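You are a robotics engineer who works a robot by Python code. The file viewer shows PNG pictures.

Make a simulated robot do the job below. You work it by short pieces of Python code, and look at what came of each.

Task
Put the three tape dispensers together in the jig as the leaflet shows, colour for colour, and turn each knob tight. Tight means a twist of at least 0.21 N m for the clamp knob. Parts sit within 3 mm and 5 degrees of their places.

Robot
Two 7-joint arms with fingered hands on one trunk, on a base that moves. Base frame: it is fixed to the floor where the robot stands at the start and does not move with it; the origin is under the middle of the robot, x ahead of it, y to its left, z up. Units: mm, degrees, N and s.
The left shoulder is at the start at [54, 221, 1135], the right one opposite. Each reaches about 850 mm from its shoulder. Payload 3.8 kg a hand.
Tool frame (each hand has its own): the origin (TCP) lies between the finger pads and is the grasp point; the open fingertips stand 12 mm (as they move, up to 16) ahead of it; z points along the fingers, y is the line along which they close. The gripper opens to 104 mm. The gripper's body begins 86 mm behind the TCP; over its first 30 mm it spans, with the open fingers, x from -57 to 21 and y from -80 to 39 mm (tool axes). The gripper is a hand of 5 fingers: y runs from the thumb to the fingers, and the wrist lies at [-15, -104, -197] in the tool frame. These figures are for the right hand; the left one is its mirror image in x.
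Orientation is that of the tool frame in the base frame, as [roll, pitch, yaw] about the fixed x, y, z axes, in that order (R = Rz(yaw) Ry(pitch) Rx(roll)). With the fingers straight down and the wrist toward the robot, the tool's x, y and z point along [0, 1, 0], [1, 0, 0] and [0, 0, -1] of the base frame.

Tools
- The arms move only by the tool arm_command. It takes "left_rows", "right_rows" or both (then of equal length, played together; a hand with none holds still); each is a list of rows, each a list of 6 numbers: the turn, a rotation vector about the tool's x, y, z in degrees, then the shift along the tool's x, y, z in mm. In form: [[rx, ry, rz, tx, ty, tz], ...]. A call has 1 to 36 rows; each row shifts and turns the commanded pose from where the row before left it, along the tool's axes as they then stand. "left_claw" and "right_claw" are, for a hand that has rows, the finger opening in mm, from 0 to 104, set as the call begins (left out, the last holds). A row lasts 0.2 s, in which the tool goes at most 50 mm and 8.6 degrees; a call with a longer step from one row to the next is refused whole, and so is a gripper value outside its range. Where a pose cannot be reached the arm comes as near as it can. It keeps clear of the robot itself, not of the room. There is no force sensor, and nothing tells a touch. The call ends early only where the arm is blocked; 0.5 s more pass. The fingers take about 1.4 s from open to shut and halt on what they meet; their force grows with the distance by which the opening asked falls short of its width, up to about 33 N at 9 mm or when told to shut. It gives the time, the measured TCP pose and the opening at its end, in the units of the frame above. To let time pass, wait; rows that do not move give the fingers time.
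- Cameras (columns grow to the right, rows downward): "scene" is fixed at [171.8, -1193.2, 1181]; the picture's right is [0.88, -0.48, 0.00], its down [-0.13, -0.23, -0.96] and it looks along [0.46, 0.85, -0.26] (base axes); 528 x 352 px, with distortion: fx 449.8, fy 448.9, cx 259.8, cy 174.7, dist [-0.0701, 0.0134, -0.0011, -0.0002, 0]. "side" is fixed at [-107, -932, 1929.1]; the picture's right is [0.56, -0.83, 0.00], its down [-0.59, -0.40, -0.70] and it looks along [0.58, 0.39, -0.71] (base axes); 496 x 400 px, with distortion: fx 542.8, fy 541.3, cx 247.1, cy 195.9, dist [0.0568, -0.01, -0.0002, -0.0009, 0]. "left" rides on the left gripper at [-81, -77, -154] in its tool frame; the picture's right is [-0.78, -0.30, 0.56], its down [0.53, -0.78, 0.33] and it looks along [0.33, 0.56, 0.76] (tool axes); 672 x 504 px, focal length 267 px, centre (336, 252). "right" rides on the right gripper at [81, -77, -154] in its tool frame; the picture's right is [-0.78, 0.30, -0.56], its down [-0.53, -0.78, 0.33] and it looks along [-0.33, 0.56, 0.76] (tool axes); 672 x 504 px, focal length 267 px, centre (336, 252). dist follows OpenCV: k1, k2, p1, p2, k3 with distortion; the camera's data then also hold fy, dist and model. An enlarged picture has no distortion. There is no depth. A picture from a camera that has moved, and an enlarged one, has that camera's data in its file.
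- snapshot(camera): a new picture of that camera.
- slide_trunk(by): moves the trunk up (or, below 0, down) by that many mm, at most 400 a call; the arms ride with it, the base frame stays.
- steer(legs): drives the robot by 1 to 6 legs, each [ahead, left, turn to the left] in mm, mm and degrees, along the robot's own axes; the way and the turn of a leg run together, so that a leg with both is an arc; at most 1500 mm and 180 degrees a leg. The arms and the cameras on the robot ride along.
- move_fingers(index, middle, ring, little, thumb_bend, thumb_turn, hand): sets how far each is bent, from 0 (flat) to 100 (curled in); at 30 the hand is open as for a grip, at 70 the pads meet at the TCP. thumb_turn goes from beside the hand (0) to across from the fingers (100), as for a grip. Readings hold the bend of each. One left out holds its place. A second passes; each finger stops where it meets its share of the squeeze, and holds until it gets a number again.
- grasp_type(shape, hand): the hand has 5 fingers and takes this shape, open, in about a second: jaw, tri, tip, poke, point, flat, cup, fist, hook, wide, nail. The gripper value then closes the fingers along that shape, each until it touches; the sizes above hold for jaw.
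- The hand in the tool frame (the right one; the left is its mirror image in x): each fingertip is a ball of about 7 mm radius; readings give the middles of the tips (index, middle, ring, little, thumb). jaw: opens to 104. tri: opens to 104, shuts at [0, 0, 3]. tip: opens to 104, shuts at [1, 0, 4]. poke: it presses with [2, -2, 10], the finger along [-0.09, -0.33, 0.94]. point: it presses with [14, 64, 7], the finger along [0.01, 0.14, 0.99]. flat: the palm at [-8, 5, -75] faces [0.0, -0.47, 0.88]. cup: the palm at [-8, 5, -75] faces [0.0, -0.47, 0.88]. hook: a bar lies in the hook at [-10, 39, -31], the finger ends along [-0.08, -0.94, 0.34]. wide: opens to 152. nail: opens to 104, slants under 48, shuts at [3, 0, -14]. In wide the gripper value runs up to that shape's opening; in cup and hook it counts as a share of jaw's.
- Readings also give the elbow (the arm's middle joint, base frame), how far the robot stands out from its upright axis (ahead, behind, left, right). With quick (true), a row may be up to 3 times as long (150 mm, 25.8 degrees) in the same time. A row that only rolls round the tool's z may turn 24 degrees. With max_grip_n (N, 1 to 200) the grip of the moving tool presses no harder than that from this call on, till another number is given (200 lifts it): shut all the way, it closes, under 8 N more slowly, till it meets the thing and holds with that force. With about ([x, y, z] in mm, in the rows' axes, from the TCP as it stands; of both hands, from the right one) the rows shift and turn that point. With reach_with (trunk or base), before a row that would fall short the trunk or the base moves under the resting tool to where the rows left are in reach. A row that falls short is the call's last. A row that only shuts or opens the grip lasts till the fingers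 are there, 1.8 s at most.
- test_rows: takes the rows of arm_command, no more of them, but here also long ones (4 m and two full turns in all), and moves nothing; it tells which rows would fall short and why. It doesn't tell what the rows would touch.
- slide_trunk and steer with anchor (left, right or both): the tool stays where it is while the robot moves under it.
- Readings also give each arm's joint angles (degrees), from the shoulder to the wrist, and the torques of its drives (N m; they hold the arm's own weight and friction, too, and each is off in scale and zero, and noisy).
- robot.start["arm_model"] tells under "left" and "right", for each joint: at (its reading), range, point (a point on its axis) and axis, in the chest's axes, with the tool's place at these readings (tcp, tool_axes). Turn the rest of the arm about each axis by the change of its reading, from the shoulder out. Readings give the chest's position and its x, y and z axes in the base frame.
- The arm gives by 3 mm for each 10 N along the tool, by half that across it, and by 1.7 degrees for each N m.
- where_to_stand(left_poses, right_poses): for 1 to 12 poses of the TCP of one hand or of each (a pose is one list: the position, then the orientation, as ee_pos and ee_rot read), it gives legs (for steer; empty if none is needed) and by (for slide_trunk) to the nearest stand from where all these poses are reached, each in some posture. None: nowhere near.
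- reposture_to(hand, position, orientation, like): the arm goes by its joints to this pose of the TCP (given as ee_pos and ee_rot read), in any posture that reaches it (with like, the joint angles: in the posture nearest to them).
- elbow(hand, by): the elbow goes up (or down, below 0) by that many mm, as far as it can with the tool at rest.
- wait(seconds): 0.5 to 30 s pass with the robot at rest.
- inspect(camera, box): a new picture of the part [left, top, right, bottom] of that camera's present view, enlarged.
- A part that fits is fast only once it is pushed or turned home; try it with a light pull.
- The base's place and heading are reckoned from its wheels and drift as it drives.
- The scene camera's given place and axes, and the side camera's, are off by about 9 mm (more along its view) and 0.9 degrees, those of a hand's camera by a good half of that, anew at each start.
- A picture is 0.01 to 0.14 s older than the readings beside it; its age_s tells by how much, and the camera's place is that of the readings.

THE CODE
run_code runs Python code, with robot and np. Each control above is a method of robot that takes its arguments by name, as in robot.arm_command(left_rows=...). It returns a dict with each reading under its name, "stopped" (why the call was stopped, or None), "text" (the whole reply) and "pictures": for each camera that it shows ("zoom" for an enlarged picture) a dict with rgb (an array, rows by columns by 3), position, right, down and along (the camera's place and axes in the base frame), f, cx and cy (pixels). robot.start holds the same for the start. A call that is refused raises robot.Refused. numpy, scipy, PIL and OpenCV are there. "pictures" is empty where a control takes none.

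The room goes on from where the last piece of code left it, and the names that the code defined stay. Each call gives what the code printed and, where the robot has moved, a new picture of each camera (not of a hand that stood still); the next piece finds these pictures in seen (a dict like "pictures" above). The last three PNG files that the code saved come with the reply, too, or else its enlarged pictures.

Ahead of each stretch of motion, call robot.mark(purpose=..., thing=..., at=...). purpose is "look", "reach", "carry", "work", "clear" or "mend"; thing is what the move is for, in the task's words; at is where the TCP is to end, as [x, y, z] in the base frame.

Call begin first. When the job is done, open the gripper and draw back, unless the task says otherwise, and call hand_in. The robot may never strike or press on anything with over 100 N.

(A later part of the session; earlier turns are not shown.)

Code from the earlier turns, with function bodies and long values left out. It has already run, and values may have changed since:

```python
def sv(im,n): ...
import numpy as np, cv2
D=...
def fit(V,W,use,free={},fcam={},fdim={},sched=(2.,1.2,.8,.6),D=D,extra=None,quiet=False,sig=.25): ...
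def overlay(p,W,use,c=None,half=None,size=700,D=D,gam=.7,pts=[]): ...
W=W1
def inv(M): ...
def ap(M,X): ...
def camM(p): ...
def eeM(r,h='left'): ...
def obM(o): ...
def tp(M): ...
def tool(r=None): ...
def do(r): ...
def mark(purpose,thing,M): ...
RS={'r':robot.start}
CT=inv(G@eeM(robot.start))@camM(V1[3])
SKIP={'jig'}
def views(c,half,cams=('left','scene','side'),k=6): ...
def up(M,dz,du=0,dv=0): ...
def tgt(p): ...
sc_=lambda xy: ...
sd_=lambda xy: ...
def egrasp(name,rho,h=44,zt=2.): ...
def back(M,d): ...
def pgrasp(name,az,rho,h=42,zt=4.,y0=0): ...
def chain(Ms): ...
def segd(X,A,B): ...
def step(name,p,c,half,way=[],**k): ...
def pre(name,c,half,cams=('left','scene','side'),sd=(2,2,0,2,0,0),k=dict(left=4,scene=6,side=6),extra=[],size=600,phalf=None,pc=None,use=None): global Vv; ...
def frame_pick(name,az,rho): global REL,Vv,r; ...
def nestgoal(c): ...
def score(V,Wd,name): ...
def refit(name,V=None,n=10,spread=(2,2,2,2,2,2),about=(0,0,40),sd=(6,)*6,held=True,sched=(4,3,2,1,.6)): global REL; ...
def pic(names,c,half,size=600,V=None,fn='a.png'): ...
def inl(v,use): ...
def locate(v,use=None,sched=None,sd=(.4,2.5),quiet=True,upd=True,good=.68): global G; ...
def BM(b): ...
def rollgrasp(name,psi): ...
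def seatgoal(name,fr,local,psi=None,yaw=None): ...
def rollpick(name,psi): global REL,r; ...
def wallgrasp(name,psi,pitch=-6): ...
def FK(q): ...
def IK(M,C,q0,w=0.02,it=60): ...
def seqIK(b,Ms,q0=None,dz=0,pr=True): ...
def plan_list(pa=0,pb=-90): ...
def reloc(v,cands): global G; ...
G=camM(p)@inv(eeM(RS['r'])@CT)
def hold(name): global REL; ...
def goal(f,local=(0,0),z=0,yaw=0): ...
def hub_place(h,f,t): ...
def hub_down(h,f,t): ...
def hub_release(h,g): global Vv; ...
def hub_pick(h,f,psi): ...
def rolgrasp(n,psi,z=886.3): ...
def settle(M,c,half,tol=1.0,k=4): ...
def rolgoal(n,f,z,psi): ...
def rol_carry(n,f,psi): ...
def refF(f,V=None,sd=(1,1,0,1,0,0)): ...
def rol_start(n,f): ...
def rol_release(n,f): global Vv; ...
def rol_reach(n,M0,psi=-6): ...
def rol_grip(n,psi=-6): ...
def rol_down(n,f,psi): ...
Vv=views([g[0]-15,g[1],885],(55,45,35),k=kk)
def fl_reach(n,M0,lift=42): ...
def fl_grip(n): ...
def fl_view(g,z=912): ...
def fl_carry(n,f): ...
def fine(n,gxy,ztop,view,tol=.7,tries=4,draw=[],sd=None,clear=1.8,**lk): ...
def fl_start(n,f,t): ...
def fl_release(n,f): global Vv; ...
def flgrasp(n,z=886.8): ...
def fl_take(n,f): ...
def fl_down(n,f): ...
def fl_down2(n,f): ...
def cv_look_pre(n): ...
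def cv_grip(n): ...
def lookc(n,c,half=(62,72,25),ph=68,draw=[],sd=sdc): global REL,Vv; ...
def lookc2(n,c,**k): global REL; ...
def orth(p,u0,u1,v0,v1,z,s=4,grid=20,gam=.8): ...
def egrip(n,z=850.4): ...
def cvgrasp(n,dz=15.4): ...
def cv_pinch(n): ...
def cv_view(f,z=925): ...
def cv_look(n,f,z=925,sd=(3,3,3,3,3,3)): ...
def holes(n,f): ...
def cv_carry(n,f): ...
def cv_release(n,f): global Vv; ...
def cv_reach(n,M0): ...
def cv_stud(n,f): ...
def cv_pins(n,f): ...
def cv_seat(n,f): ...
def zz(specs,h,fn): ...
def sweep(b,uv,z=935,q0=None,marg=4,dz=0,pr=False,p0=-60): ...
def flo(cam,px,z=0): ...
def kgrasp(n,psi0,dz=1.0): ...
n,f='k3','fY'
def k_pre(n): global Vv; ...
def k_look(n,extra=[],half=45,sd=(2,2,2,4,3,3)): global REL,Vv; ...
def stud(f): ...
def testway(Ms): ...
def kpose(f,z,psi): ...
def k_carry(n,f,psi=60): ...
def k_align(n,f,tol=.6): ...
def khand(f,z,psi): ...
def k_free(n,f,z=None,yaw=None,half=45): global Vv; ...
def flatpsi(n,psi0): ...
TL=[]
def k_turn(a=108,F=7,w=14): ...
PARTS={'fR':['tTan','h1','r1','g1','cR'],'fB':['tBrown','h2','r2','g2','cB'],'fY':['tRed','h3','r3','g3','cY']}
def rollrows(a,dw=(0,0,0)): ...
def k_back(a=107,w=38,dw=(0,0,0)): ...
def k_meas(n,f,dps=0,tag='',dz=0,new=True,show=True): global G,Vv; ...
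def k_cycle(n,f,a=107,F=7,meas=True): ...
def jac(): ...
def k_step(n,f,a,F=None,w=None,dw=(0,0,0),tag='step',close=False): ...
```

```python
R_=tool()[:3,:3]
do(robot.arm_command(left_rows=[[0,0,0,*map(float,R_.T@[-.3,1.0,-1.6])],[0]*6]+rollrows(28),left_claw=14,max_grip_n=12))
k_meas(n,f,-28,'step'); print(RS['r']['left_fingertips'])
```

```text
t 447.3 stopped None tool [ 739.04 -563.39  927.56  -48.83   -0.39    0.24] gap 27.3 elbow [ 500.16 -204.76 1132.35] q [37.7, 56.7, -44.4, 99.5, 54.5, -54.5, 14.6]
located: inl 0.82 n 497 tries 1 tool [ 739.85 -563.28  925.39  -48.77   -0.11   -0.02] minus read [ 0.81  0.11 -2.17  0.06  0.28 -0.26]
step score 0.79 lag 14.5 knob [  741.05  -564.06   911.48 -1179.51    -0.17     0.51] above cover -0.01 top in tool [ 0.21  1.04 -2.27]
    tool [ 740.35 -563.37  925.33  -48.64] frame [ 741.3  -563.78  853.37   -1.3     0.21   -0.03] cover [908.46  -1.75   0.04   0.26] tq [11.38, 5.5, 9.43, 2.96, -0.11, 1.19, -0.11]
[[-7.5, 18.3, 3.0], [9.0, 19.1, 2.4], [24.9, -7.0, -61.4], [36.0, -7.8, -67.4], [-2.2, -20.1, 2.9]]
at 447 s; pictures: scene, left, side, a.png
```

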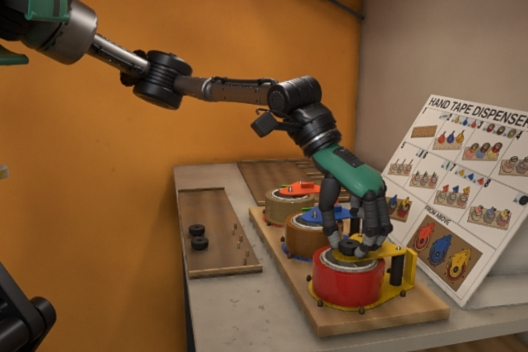

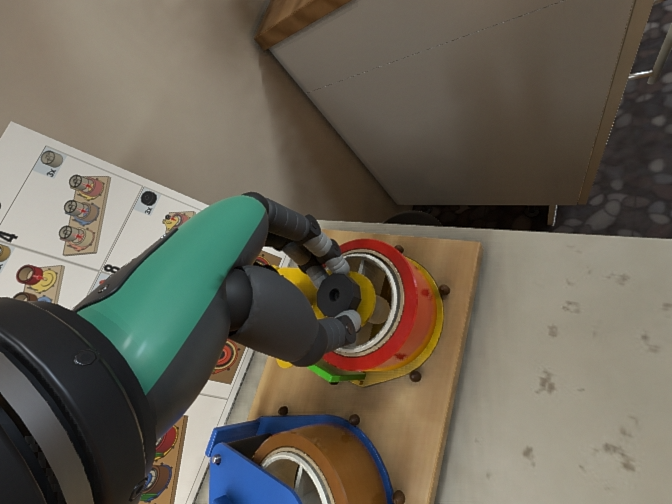

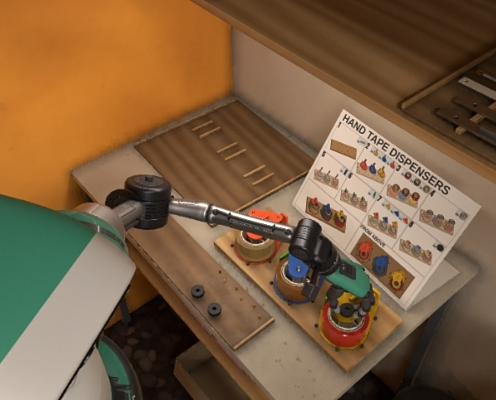

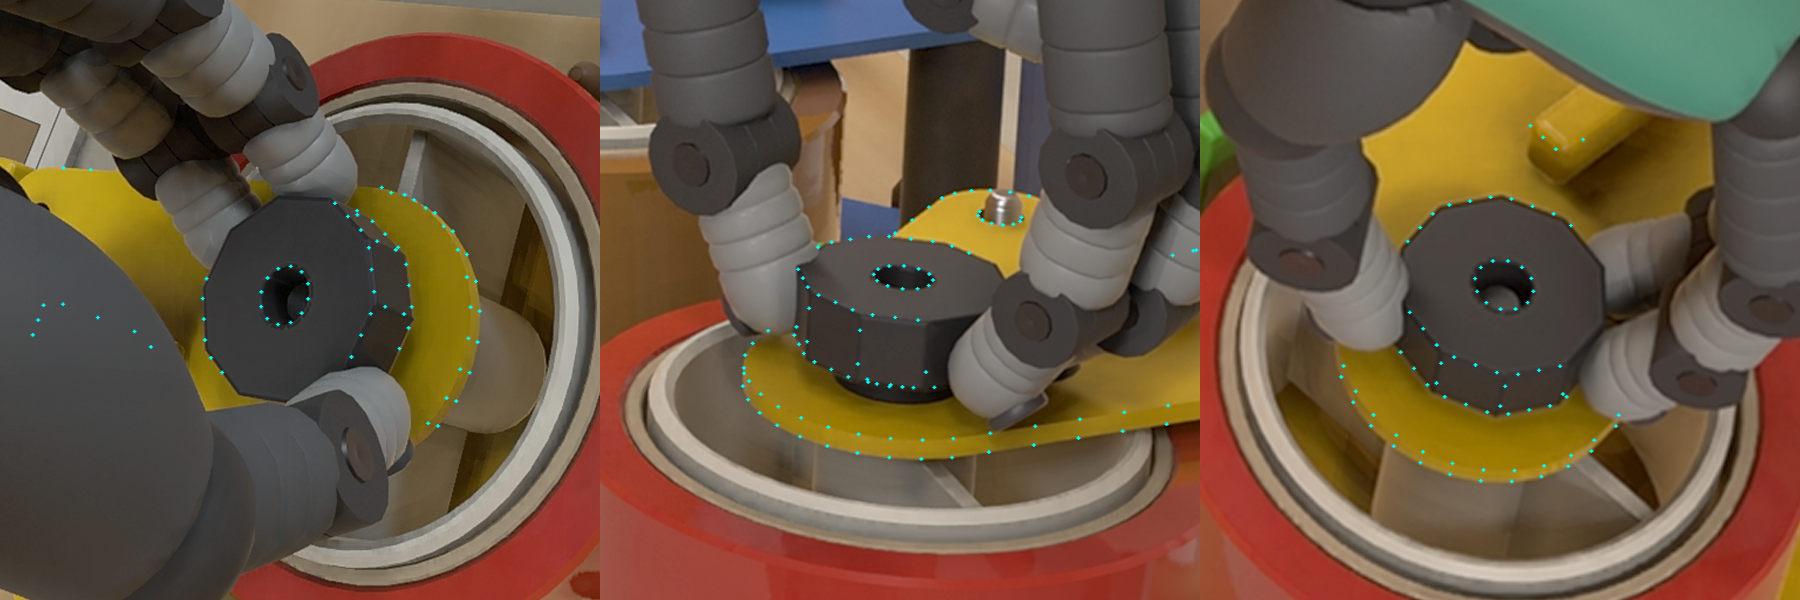

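```python
for i in range(3):
    r=robot.snapshot(camera='scene'); print({k:v for k,v in r.items() if k not in('pictures','text')} if i==0 else r.get('left_joint torques'))
r=robot.test_rows(left_rows=[[0,0,1,0,0,0]]); print(list(r.keys()), r['text'])
```

```text
{'stopped': None, 'taken': ''}
None
None
['stopped', 'text', 'every row is in reach', 'left fingertips at the last pose, as now bent (base frame)', 'pictures'] every row is in reach
left fingertips at the last pose, as now bent (base frame): [[558.0, -759.0, 919.0], [573.0, -752.0, 919.0], [577.0, -722.0, 983.0], [587.0, -717.0, 989.0], [547.0, -721.0, 919.0]]
at 447 s; pictures: scene, side
```

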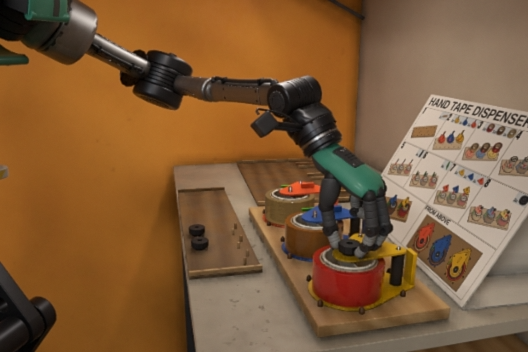

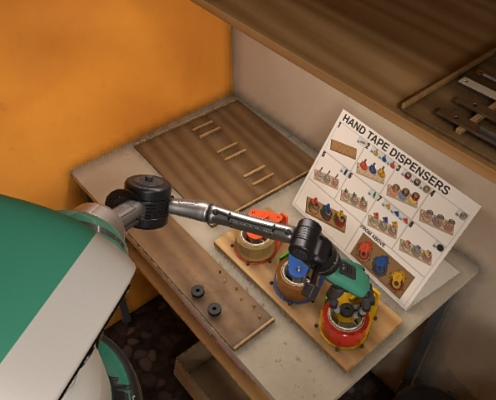

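```python
k_step(n,f,20,dw=(.4,-.3,.3))
```

```text
t 448.1 stopped None tool [ 742.02 -564.14  925.83  -68.65    0.16   -0.17] gap 26.1 elbow [ 503.08 -211.02 1134.7 ] q [40.9, 56.0, -44.9, 92.3, 74.2, -54.2, -17.4]
located: inl 0.85 n 464 tries 1 tool [ 741.18 -563.59  925.79  -68.68   -0.04   -0.34] minus read [-0.84  0.55 -0.04 -0.03 -0.2  -0.17]
step score 0.71 lag -1.5 knob [  741.23  -564.02   911.46 -1201.      -0.08     0.01] above cover -0.11 top in tool [-0.11  0.42 -1.62]
    tool [ 741.19 -563.57  925.96  -68.67] frame [ 741.38 -563.76  853.38   -1.28    0.23   -0.02] cover [908.54  -2.1    0.07   0.22] tq [13.29, 4.52, 9.42, 3.09, 0.35, 0.97, -0.15]
    tips [[-9.0, 18.8, 3.5], [9.0, 19.1, 2.4]] [-2.2, -20.1, 2.9] hand turned -20.0
at 448 s; pictures: scene, left, side, a.png
```

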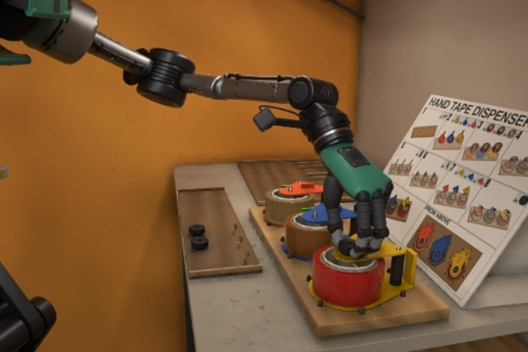

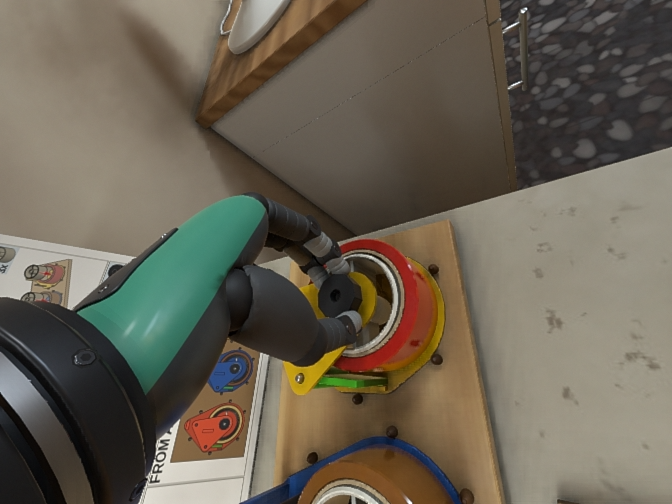

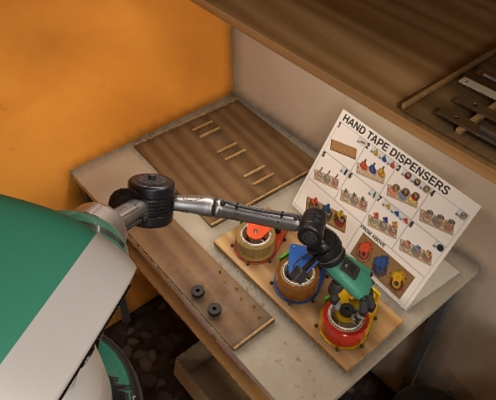

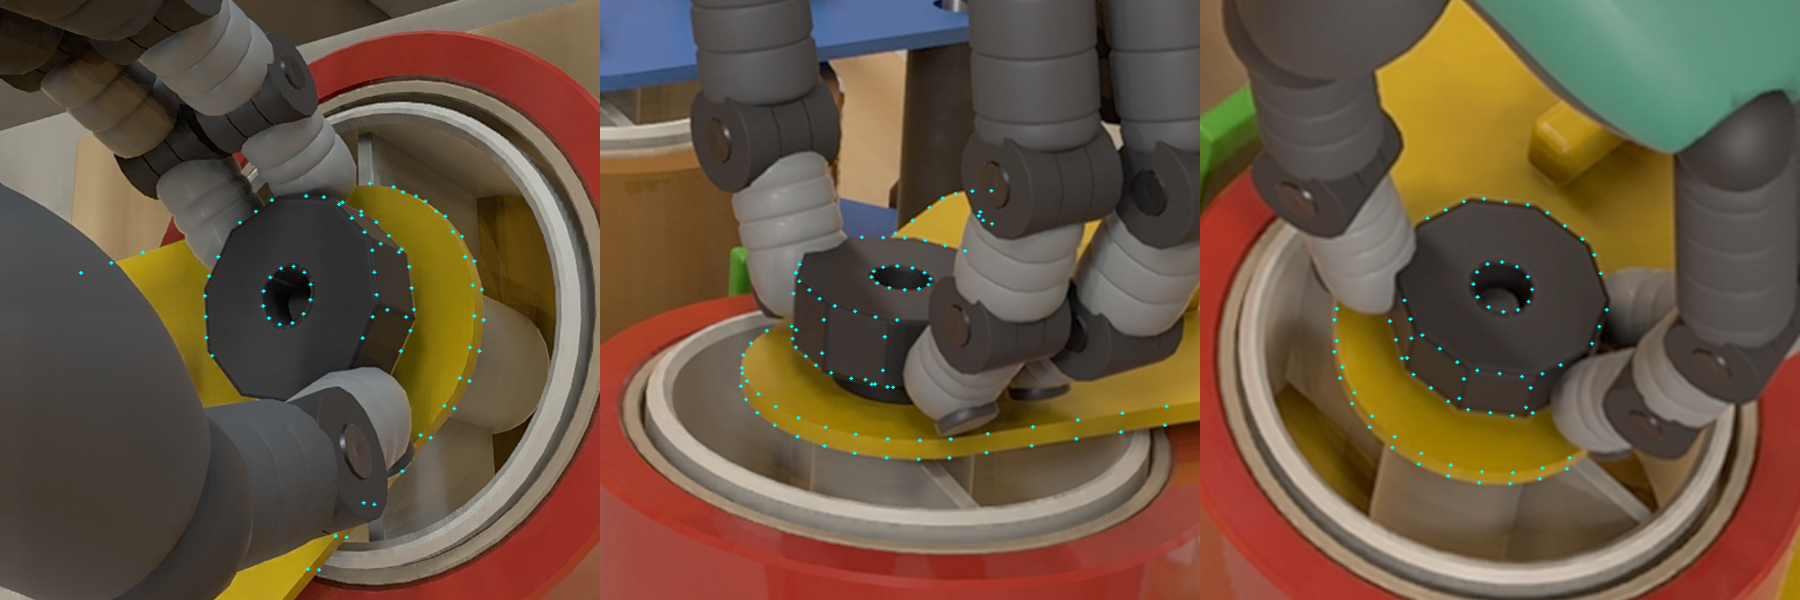

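```python
k_step(n,f,23,dw=(0,0,-.1))
```

```text
t 448.7 stopped None tool [ 741.09 -564.64  925.36  -91.87   -0.42   -0.4 ] gap 26.0 elbow [ 517.92 -236.07 1131.15] q [45.4, 50.7, -44.4, 80.5, 89.8, -65.0, -50.8]
located: inl 0.81 n 447 tries 1 tool [ 741.86 -563.75  926.12  -91.34   -0.66   -0.42] minus read [ 0.77  0.89  0.76  0.53 -0.24 -0.02]
step score 0.78 lag 7.0 knob [  741.61  -564.03   911.6  -1216.98    -0.       0.51] above cover -0.14 top in tool [-0.45  0.44 -1.2 ]
    tool [ 742.22 -563.62  926.53  -91.31] frame [ 741.8  -563.36  853.4    -1.53    0.28   -0.02] cover [908.72  -2.56   0.21   0.28] tq [14.55, 3.65, 8.73, 3.36, 0.81, 0.8, -0.19]
    tips [[-8.1, 18.3, 3.4], [9.4, 17.9, 3.0]] [-2.9, -20.6, 3.2] hand turned -22.6
at 449 s; pictures: scene, left, side, a.png
```

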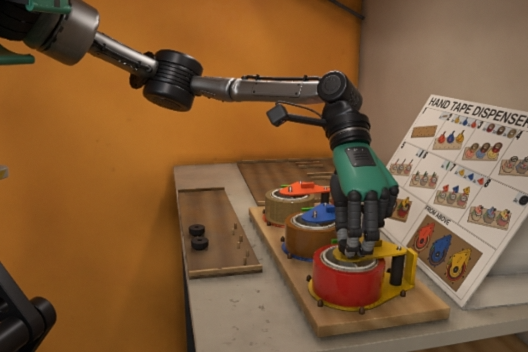

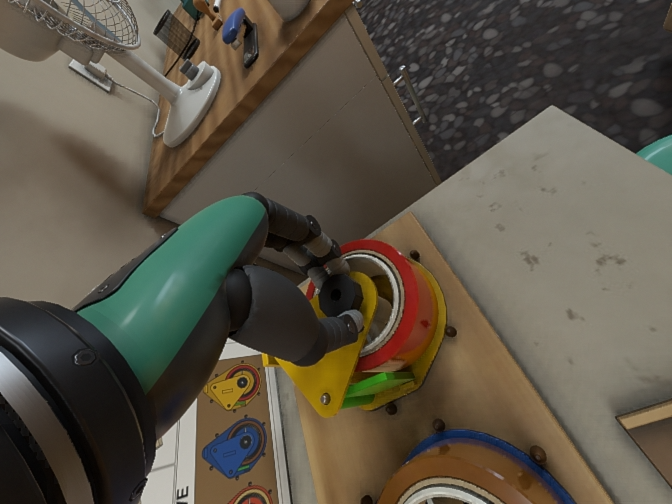

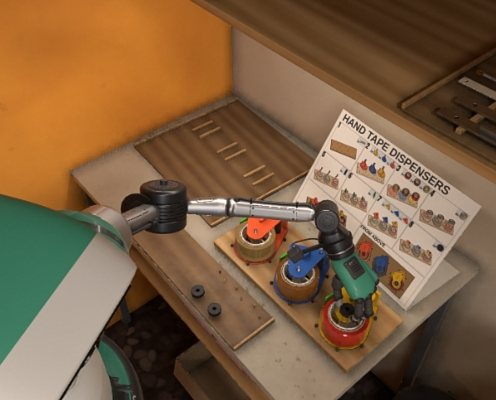

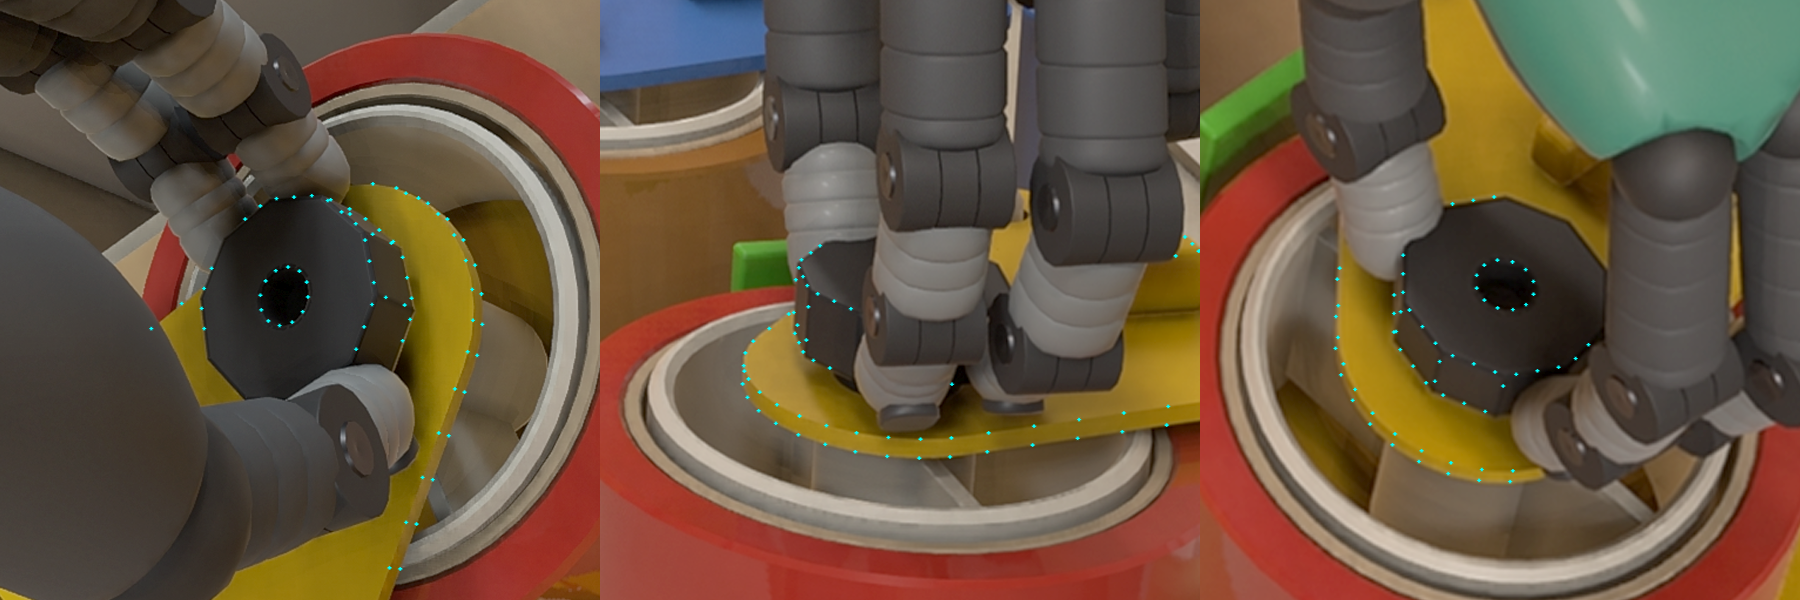

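```python
k_step(n,f,14,dw=(0,0,-.5))
```

```text
t 449.4 stopped None tool [ 742.89 -562.37  927.02 -105.01   -0.4     0.07] gap 25.2 elbow [ 525.15 -264.19 1130.64] q [49.7, 45.9, -44.9, 71.6, 93.6, -74.9, -66.9]
located: inl 0.74 n 476 tries 1 tool [ 742.38 -563.41  926.38 -105.33   -0.26    0.01] minus read [-0.51 -1.04 -0.64 -0.32  0.14 -0.06]
step score 0.78 lag 4.1 knob [  741.82  -563.46   911.51 -1226.89    -0.       0.35] above cover -0.17 top in tool [-0.38  0.6  -1.12]
    tool [ 742.44 -562.98  926.51 -105.31] frame [ 741.92 -562.97  853.42   -1.84    0.3    -0.01] cover [908.65  -2.85   0.29   0.25] tq [14.71, 2.92, 7.68, 3.1, 0.61, 0.83, -0.32]
    tips [[-8.1, 18.3, 3.2], [9.7, 19.3, 3.5]] [-2.9, -20.6, 3.2] hand turned -14.0
at 449 s; pictures: scene, left, side, a.png
```

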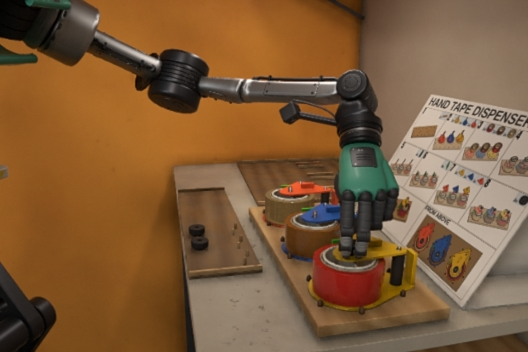

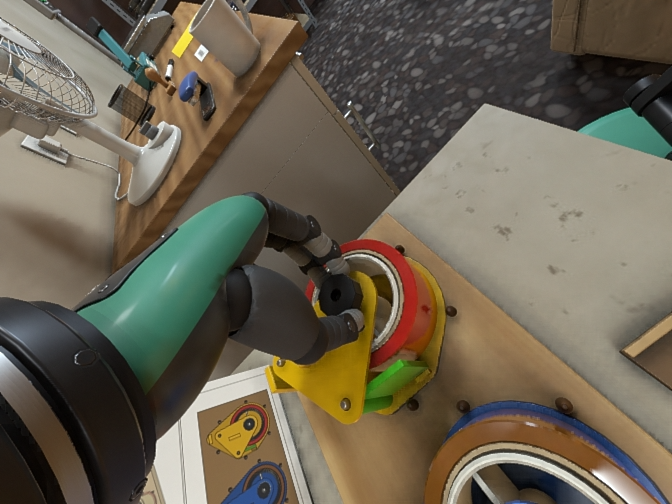

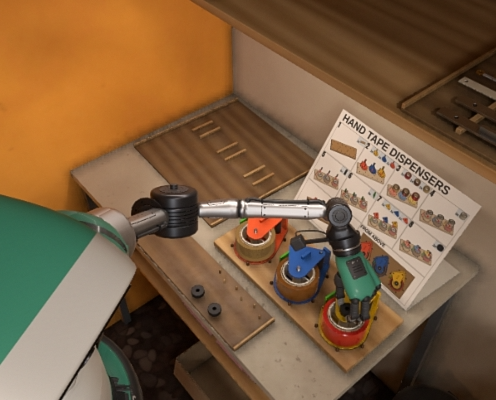

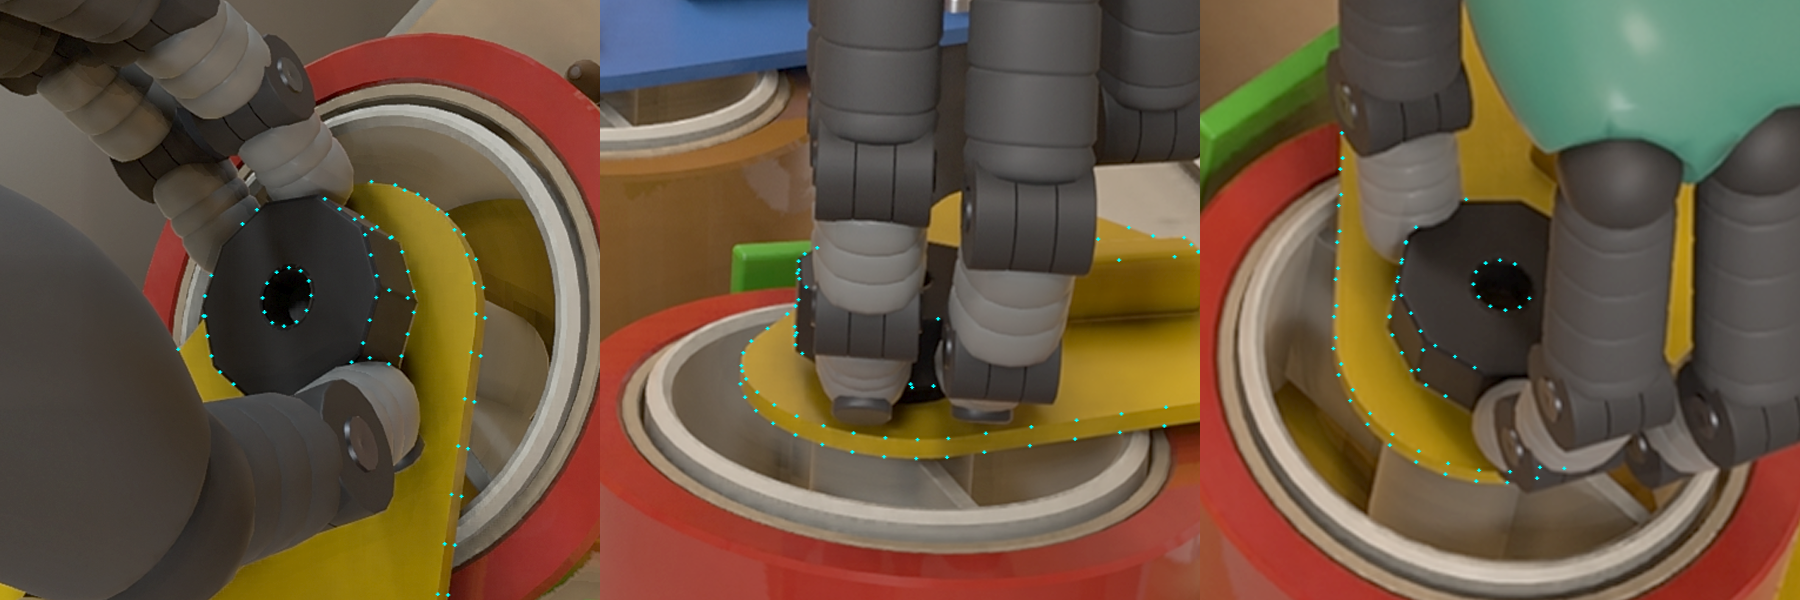

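```python
k_step(n,f,13,F=14,dw=(0,-.3,-.3))
```

```text
t 450.0 stopped None tool [ 741.   -564.45  926.71 -118.21   -0.53   -0.11] gap 26.3 elbow [ 534.32 -286.17 1134.59] q [54.0, 41.4, -46.2, 63.1, 94.9, -83.6, -80.4]
located: inl 0.64 n 533 tries 1 tool [ 741.42 -563.2   925.51 -118.79   -0.82   -0.26] minus read [ 0.42  1.24 -1.21 -0.58 -0.29 -0.14]
step score 0.58 lag 7.8 knob [  742.61  -563.68   913.13 -1232.14     0.47     0.51] above cover 0.76 top in tool [ 1.08  0.36 -3.29]
    tool [ 741.98 -563.05  925.95 -118.62] frame [ 742.11 -563.25  853.45   -1.62    0.31   -0.03] cover [909.34  -3.06   0.1    0.49] tq [15.42, 1.77, 6.76, 3.2, 0.7, 0.89, -0.32]
    tips [[-8.1, 18.3, 3.2], [9.4, 18.5, 2.0]] [-4.1, -18.7, 1.6] hand turned -13.3
at 450 s; pictures: scene, left, side, a.png
```

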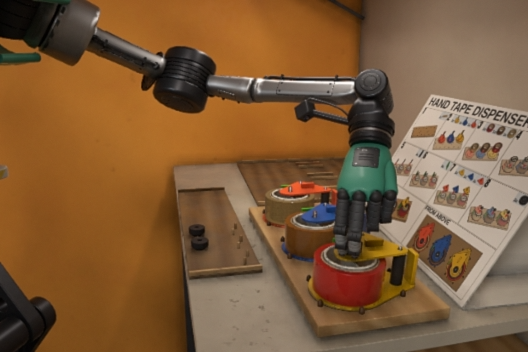

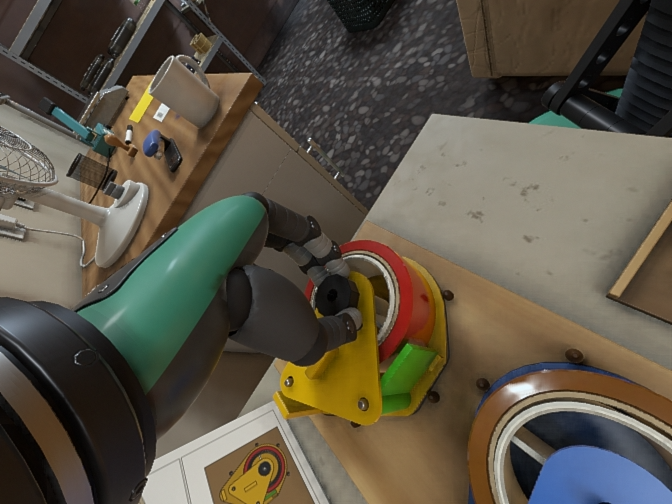

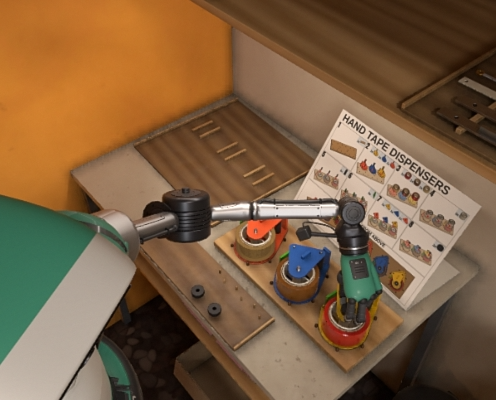

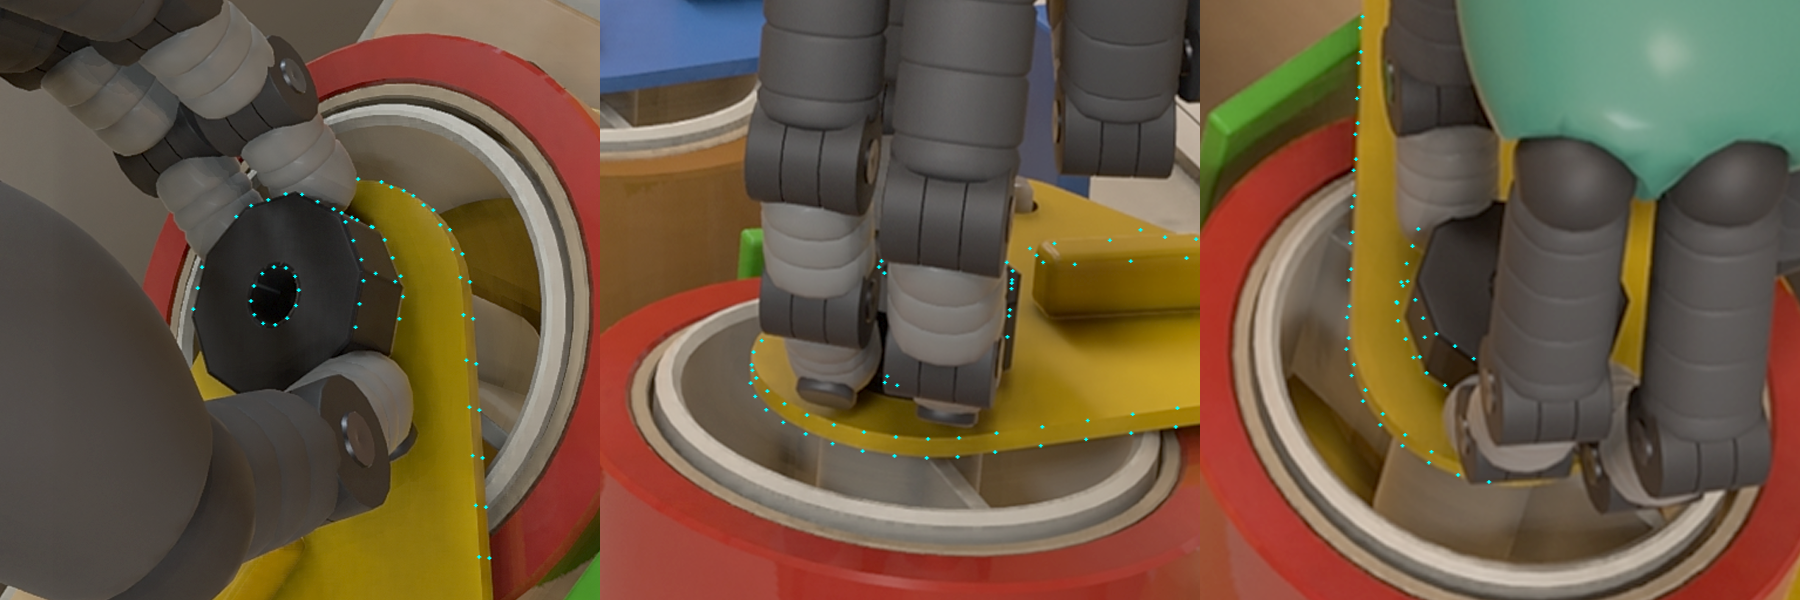

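```python
tqL=np.array(RS['r']['left_joint torques']); qL=np.array(RS['r']['left_joint angles'])
mark('clear','clamp knob',up(tool(),30))
do(robot.arm_command(left_rows=[[0]*6],left_claw=38)); tq0=np.array(RS['r']['left_joint torques']); print(tqL,tq0,tqL-tq0)
def wrench(q,dt,noise=(.45,.4,.35,.25,.1,.13,.05),pri=(6,6,6,.08,.08,2)):
    Mq,P,A=FK(q); R=Mq[:3,:3]; Jt=np.hstack([np.cross(A,Mq[:3,3]-P)/1000@R,A@R]); w=1/np.array(noise)
    H=(Jt*w[:,None]).T@(Jt*w[:,None])+np.diag(1/np.array(pri)**2); C=np.linalg.inv(H); x=C@(Jt*w[:,None]).T@(dt*w)
    print('force',np.round(x[:3],1),'moment',np.round(x[3:],3),'sd of twist %.3f'%np.sqrt(C[5,5]),'j7 row',np.round(Jt[6],3)); return x
wrench(qL,tqL-tq0)
W[n]=dict(W[n],p=np.r_[W[n]['p'][:2],911.3,W[n]['p'][3],0,0]); W['cY']['p'][2]=908.3; W['fY']['p'][[2,4,5]]=[853.2,0,0]
k_meas(n,f,0,'open')
```

```text
t 451.7 stopped None tool [ 743.08 -563.99  925.57 -118.82   -1.03   -0.09] gap 38.1 elbow [ 539.28 -284.93 1128.92] q [54.2, 41.1, -46.3, 62.6, 94.7, -83.7, -80.8]
[15.42  1.77  6.76  3.2   0.7   0.89 -0.32] [14.32  4.17  7.    3.26  0.73  0.   -0.13] [ 1.1  -2.4  -0.24 -0.06 -0.03  0.89 -0.19]
force [4.5 2.5 2.4] moment [ 0.03 -0.03  0.09] sd of twist 0.072 j7 row [-0.04  0.01 -0.01 -0.   -0.6  -0.8 ]
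located: inl 0.63 n 537 tries 1 tool [ 743.75 -564.02  926.77 -118.52   -0.8     0.48] minus read [ 0.66 -0.03  1.21  0.31  0.23  0.57]
open score 0.66 lag -1.0 knob [  741.87  -564.5    911.39 -1233.15     0.32    -0.4 ] above cover 0.14 top in tool [-0.55  0.8  -0.37]
    tool [ 742.62 -564.16  927.13 -118.98] frame [ 741.76 -564.26  853.23   -0.48   -0.04   -0.02] cover [908.23  -1.05   0.1    0.23] tq [14.32, 4.17, 7.0, 3.26, 0.73, 0.0, -0.13]
at 452 s; pictures: scene, left, side, a.png
```

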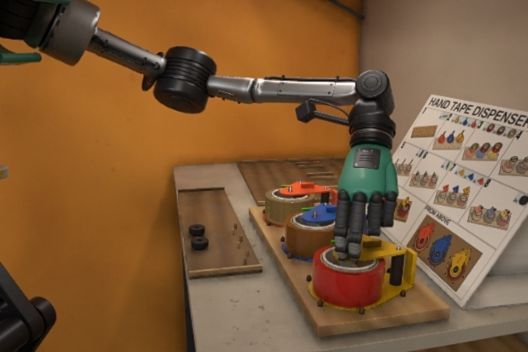

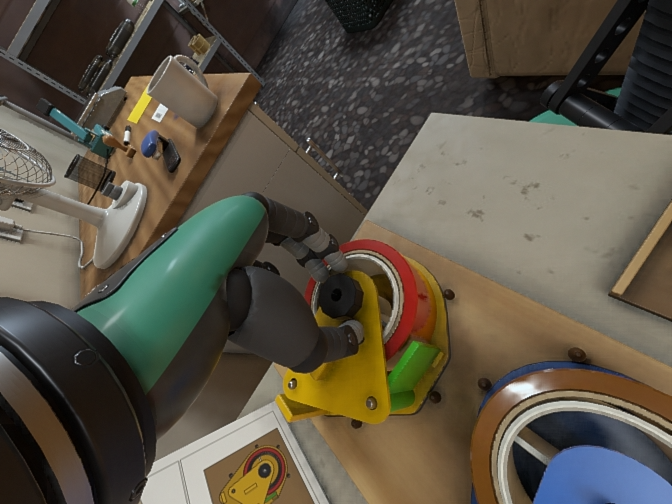

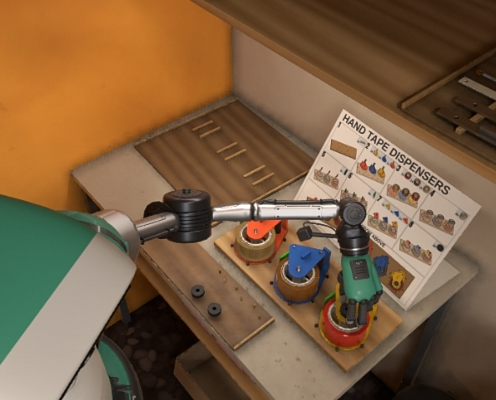

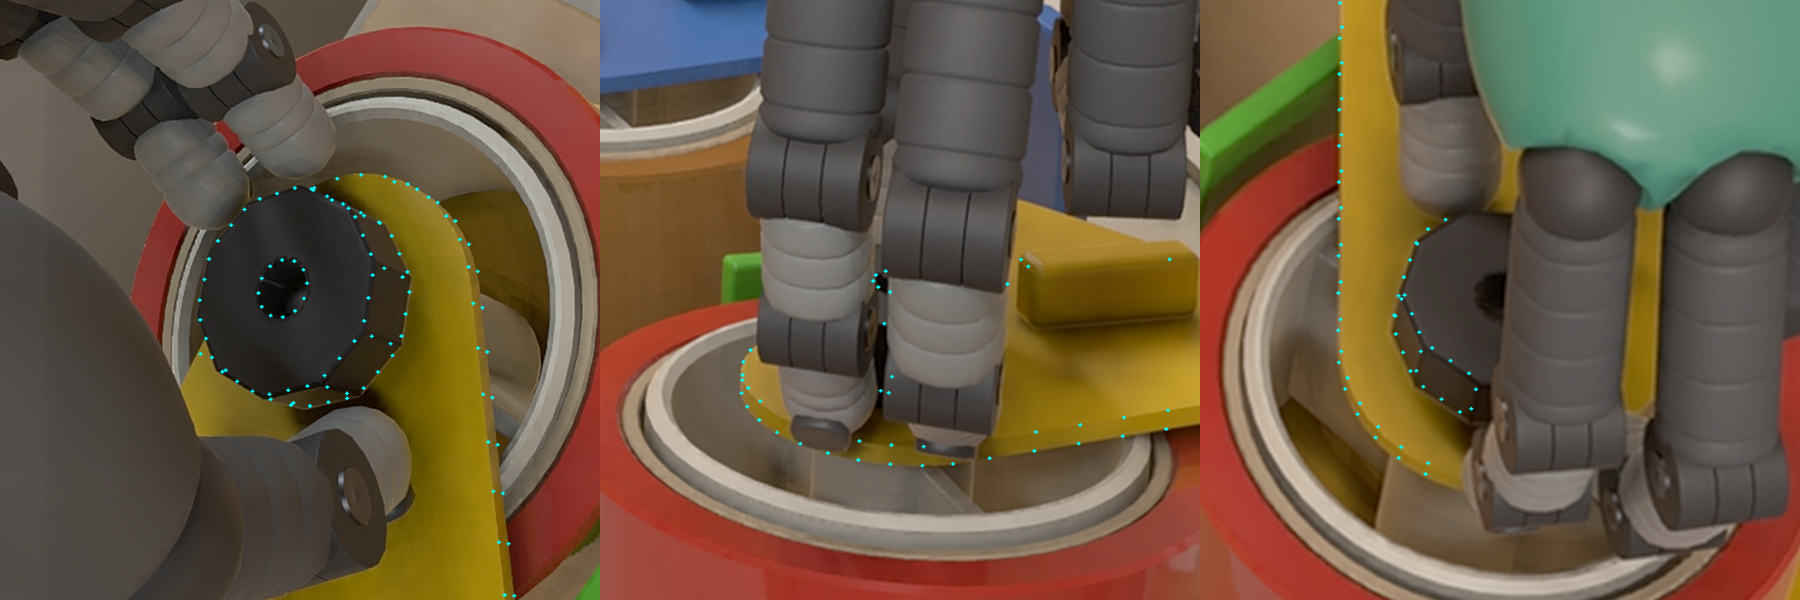

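```python
mark('work','clamp knob',tool())
k_back(98,dw=(-.3,.3,-.8)); k_meas(n,f,0,'back')
FREE=[([50.0,72.1,-35.6,102.0,100.4,-68.8,-36.6],[9.98,7.05,8.9,.94,.45,.51,-.11]),([39.7,57.8,-23.3,94.2,88.9,-79.5,-37.9],[11.55,7,8.18,2.79,.53,.4,-.06]),
([87.9,33,-104.9,78.6,64.8,-100.5,137.1],[16.12,.25,7.49,-.59,-.45,-.74,-.09]),([94.6,60.6,-116.6,102.4,51.1,-39.9,58.8],[12.06,-.7,8.64,-.42,-.47,.31,-.05]),
([38.9,86.5,-40.4,45.5,109,-44.5,-22.6],[5.07,15.55,6.61,-.71,.13,.7,-.09]),([73.7,59.5,-90.5,104.6,39.3,-61.8,75.1],[11.86,1.23,8.57,.44,-.52,.01,-.12])]
def freedata():
    out=list(FREE); seen_=set()
    for t in TL:
        if t[1] in('back','open','free') and tuple(t[6]) not in seen_: seen_.add(tuple(t[6])); out.append((t[5],t[6]))
    return out
def wrow(q):
    Mq,P,A=FK(np.array(q,float)); a=A[4:]@Mq[:3,:3]; return np.hstack([a[:,:2],np.eye(3)])
def fitbase():
    global XB
    d=freedata(); A_=np.vstack([wrow(q) for q,t in d]); b=np.concatenate([np.array(t)[4:] for q,t in d]); w=np.tile([1,1,2.],len(d))
    XB=np.linalg.lstsq(A_*w[:,None],b*w,rcond=None)[0]; res=(b-A_@XB).reshape(-1,3); print('base',XB,'n',len(d),'sd',res.std(0)); return res
print(np.round(fitbase(),2))
def twist(q,tq,pr=True):
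    dt=np.zeros(7); dt[4:]=np.array(tq)[4:]-wrow(q)@XB
    Mq,P,A=FK(np.array(q,float)); R=Mq[:3,:3]; Jt=np.hstack([np.cross(A,Mq[:3,3]-P)/1000@R,A@R])[4:]; w=1/np.array([.07,.08,.037]); pri=np.array((8,8,4,.06,.06,2))
    H=(Jt*w[:,None]).T@(Jt*w[:,None])+np.diag(1/pri**2); C=np.linalg.inv(H); x=C@(Jt*w[:,None]).T@(dt[4:]*w)
    if pr: print('    dt',np.round(dt[4:],2),'force',np.round(x[:3],1),'twist %.3f +- %.3f'%(x[5],np.sqrt(C[5,5])))
    return x
for t in TL:
    if t[1] in('step','turn'): print(round(t[3][3]),round(t[2][3]),end=''); twist(t[5],t[6])
```

```text
t 453.5 stopped None tool [ 743.79 -560.6   926.88  -20.98   -1.04    0.09] gap 38.4 elbow [ 503.19 -210.96 1117.72] q [37.2, 52.6, -45.7, 104.4, 31.7, -68.1, 51.5]
located: inl 0.63 n 511 tries 3 tool [ 741.51 -563.87  926.04  -21.04   -0.72   -0.2 ] minus read [-2.28 -3.27 -0.84 -0.06  0.32 -0.29]
back score 0.80 lag 1.9 knob [  741.87  -563.58   911.22 -1231.24    -0.15     0.28] above cover -0.09 top in tool [ 0.58  0.32 -1.93]
    tool [ 741.45 -563.98  925.41  -21.05] frame [ 741.88 -563.71  853.24    0.49   -0.04   -0.02] cover [908.28  -0.38   0.03   0.15] tq [11.49, 4.3, 7.66, 3.03, -0.49, 0.29, -0.15]
base [-0.76  0.03  0.05 -0.12 -0.08] n 18 sd [0.06 0.05 0.04]
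[[ 0.01  0.01 -0.01]
 [ 0.05 -0.09  0.04]
 [-0.01 -0.05  0.01]
 [-0.08  0.06  0.05]
 [-0.09  0.11  0.01]
 [ 0.09 -0.04 -0.02]
 [ 0.09 -0.04 -0.02]
 [-0.   -0.    0.01]
 [ 0.06 -0.04 -0.06]
 [ 0.06 -0.04 -0.02]
 [-0.08  0.   -0.07]
 [-0.08  0.04  0.01]
 [ 0.04  0.12  0.06]
 [ 0.02  0.04  0.01]
 [-0.07 -0.    0.05]
 [-0.01 -0.04 -0.03]
 [-0.05 -0.03 -0.03]
 [ 0.04 -0.04 -0.05]]
-341 -121    dt [-0.21  0.23 -0.1 ] force [ 1.3 -0.8  0.1] twist 0.051 +- 0.055
-444 -121    dt [-0.1  -0.07  0.01] force [-0.3 -0.5  0.1] twist -0.011 +- 0.055
-1098 -55    dt [0.03 0.26 0.02] force [-0.2  1.2 -0.2] twist 0.001 +- 0.058
-1145 -102    dt [0.24 0.04 0.04] force [-0.4  1.1 -0.2] twist -0.017 +- 0.056
-1164 -121    dt [0.24 0.06 0.02] force [ 0.1  1.2 -0.2] twist -0.013 +- 0.055
-1180 -49    dt [ 0.03  0.59 -0.01] force [-0.7  2.6 -0.4] twist 0.084 +- 0.058
-1201 -69    dt [ 0.15  0.36 -0.05] force [-0.3  1.9 -0.3] twist 0.102 +- 0.059
-1217 -91    dt [ 0.26  0.42 -0.09] force [ 0.8  2.5 -0.3] twist 0.114 +- 0.057
-1227 -105    dt [-0.09  0.63 -0.22] force [ 3.1  1.  -0.1] twist 0.152 +- 0.055
-1232 -119    dt [-0.08  0.86 -0.22] force [4.1 0.5 0. ] twist 0.095 +- 0.055
at 454 s; pictures: scene, left, side, a.png
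```

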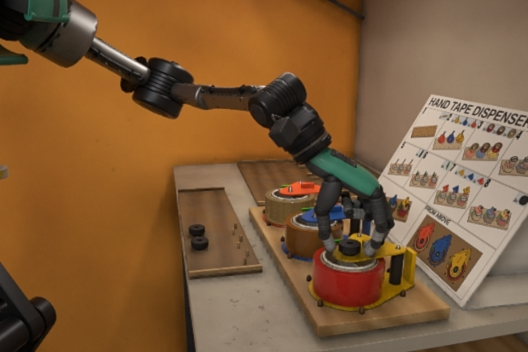

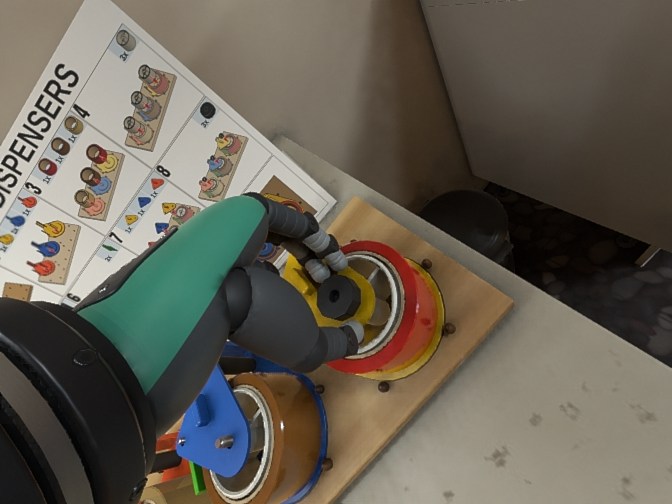

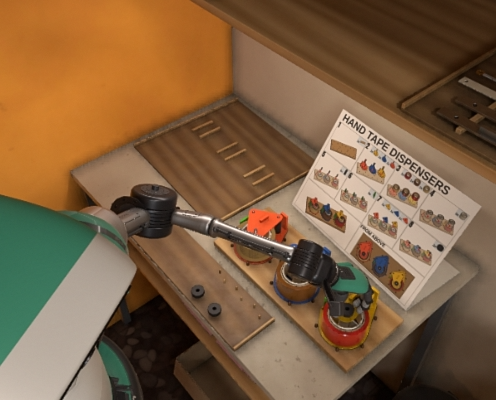

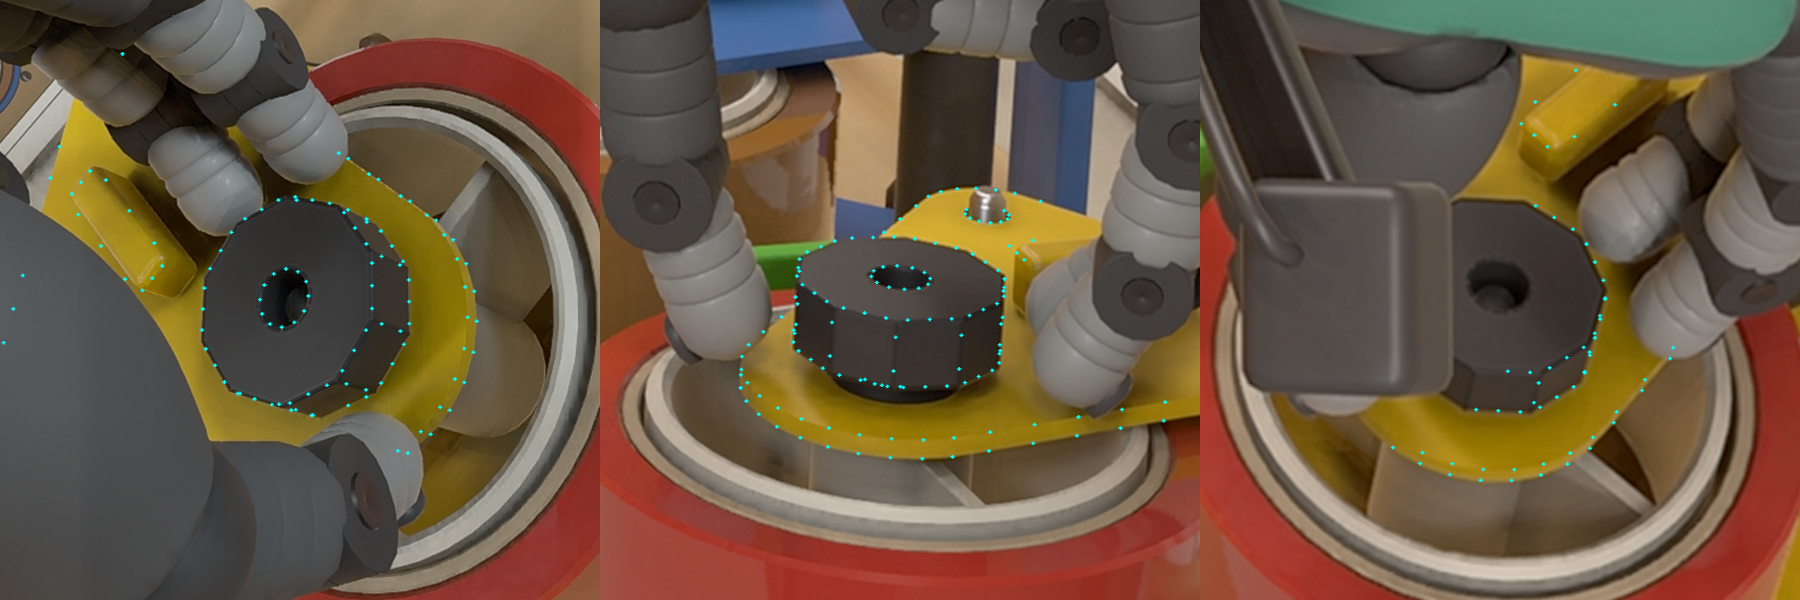

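```python
def k_meas2(n,f,dps,tag='step'):
    """as k_meas, but the dispenser may be tilted by the twist"""
    global Vv,G
    grp=[f]+PARTS[f]; s=stud(f); c=np.array([s[0],s[1],924.]); cv='c'+f[1]; y0=W[n]['p'][3]
    Vv=views(c+[10,0,-25],(120,120,45),cams=('left',),k=4)+views(c+[20,0,-25],(80,70,50),cams=('scene','side'),k=6)
    allu=[k for k in W if k not in SKIP and k!=n]
    Vv[0]=locate(Vv[0],use=allu,good=.5); Wt=dict(W)
    fr={k:(1.5,1.5,1,1.5,1.2,1.2) for k in grp}
    V2,Wt,_=fit(Vv,Wt,allu,free=fr,fcam={0:(.3,.3,.3,1.5,1.5,1.5)},sched=(3,2,1.5,1,.6),quiet=True)
    Vv=V2; G=camM(V2[0])@inv(CT)@inv(eeM(RS['r'])); pc=Wt[cv]['p']; best=None
    for yw in y0+dps/2+np.array([0,-12,12]):
        W2=dict(Wt); W2[n]=dict(W[n],p=np.r_[pc[:2],pc[2]+3,yw,pc[4:]])
        _,W2,_=fit(Vv,W2,[n],{n:(.7,.7,.7,6,1,1)},sched=(2,1.5,1,.6),quiet=True); sc=score(Vv,W2,n)
        if best is None or sc>best[0]: best=(sc,W2[n])
    p=best[1]['p'].copy(); p[3]=y0+dps/2+(p[3]-y0-dps/2+18)%36-18; r=RS['r']; Wt[n]=dict(W[n],p=p)
    print(tag,'score %.2f knob turned %.1f of %.1f'%(best[0],p[3]-y0,dps),'knob',p,'rel. frame %.1f'%(p[3]-Wt[f]['p'][3]),'top in tool',ap(inv(tool())@obM(Wt[n]),[0,0,D['kn_h']]))
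    print('    tool',tp(tool())[:4],'frame',Wt[f]['p'],'cover',Wt[cv]['p'],'tips',r['left_fingertips'][:2],r['left_fingertips'][4])
    W[n]=dict(W[n],p=np.r_[W[n]['p'][:3],p[3],0,0]); x=twist(r['left_joint angles'],r['left_joint torques'])
    TL.append((n,tag,tp(tool()),p,Wt[f]['p'].copy(),r['left_joint angles'],r['left_joint torques']))
    sv(np.hstack([overlay(v,Wt,[n,cv,f],c=c+[0,0,0 if i!=1 else -28],half=45 if i!=1 else 75,size=600) for i,v in enumerate(Vv)]),'a.png')
    return x,Wt
R_=tool()[:3,:3]
do(robot.arm_command(left_rows=[[0,0,0,*map(float,R_.T@[0,0,1.3])],[0]*6,[0]*6]+rollrows(30,(0,0,-.6)),left_claw=10,max_grip_n=22))
x,Wt=k_meas2(n,f,-30)
```

```text
t 455.0 stopped None tool [ 740.95 -565.89  924.22  -50.75   -0.32    0.02] gap 20.5 elbow [ 502.79 -201.56 1136.42] q [39.5, 57.5, -46.6, 98.7, 57.1, -53.1, 12.0]
located: inl 0.55 n 484 tries 1 tool [ 742.49 -563.73  924.04  -50.22   -0.37    0.58] minus read [ 1.54  2.16 -0.18  0.53 -0.05  0.56]
step score 0.80 knob turned -11.2 of -30.0 knob [  741.49  -562.68   911.33 -1242.42     0.03     0.7 ] rel. frame -1240.4 top in tool [-0.45 -0.26 -2.93]
    tool [ 742.19 -562.6   924.53  -50.66] frame [ 741.58 -562.93  853.72   -2.02    0.34    0.06] cover [ 741.13 -562.04  908.36   -3.25    0.01    0.18] tips [[-8.5, 17.0, 4.2], [10.1, 16.6, 3.3]] [-5.4, -18.6, 3.8]
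    dt [ 0.21  0.89 -0.06] force [-1.8  3.8 -0.5] twist 0.212 +- 0.058
at 455 s; pictures: scene, left, side, a.png
```

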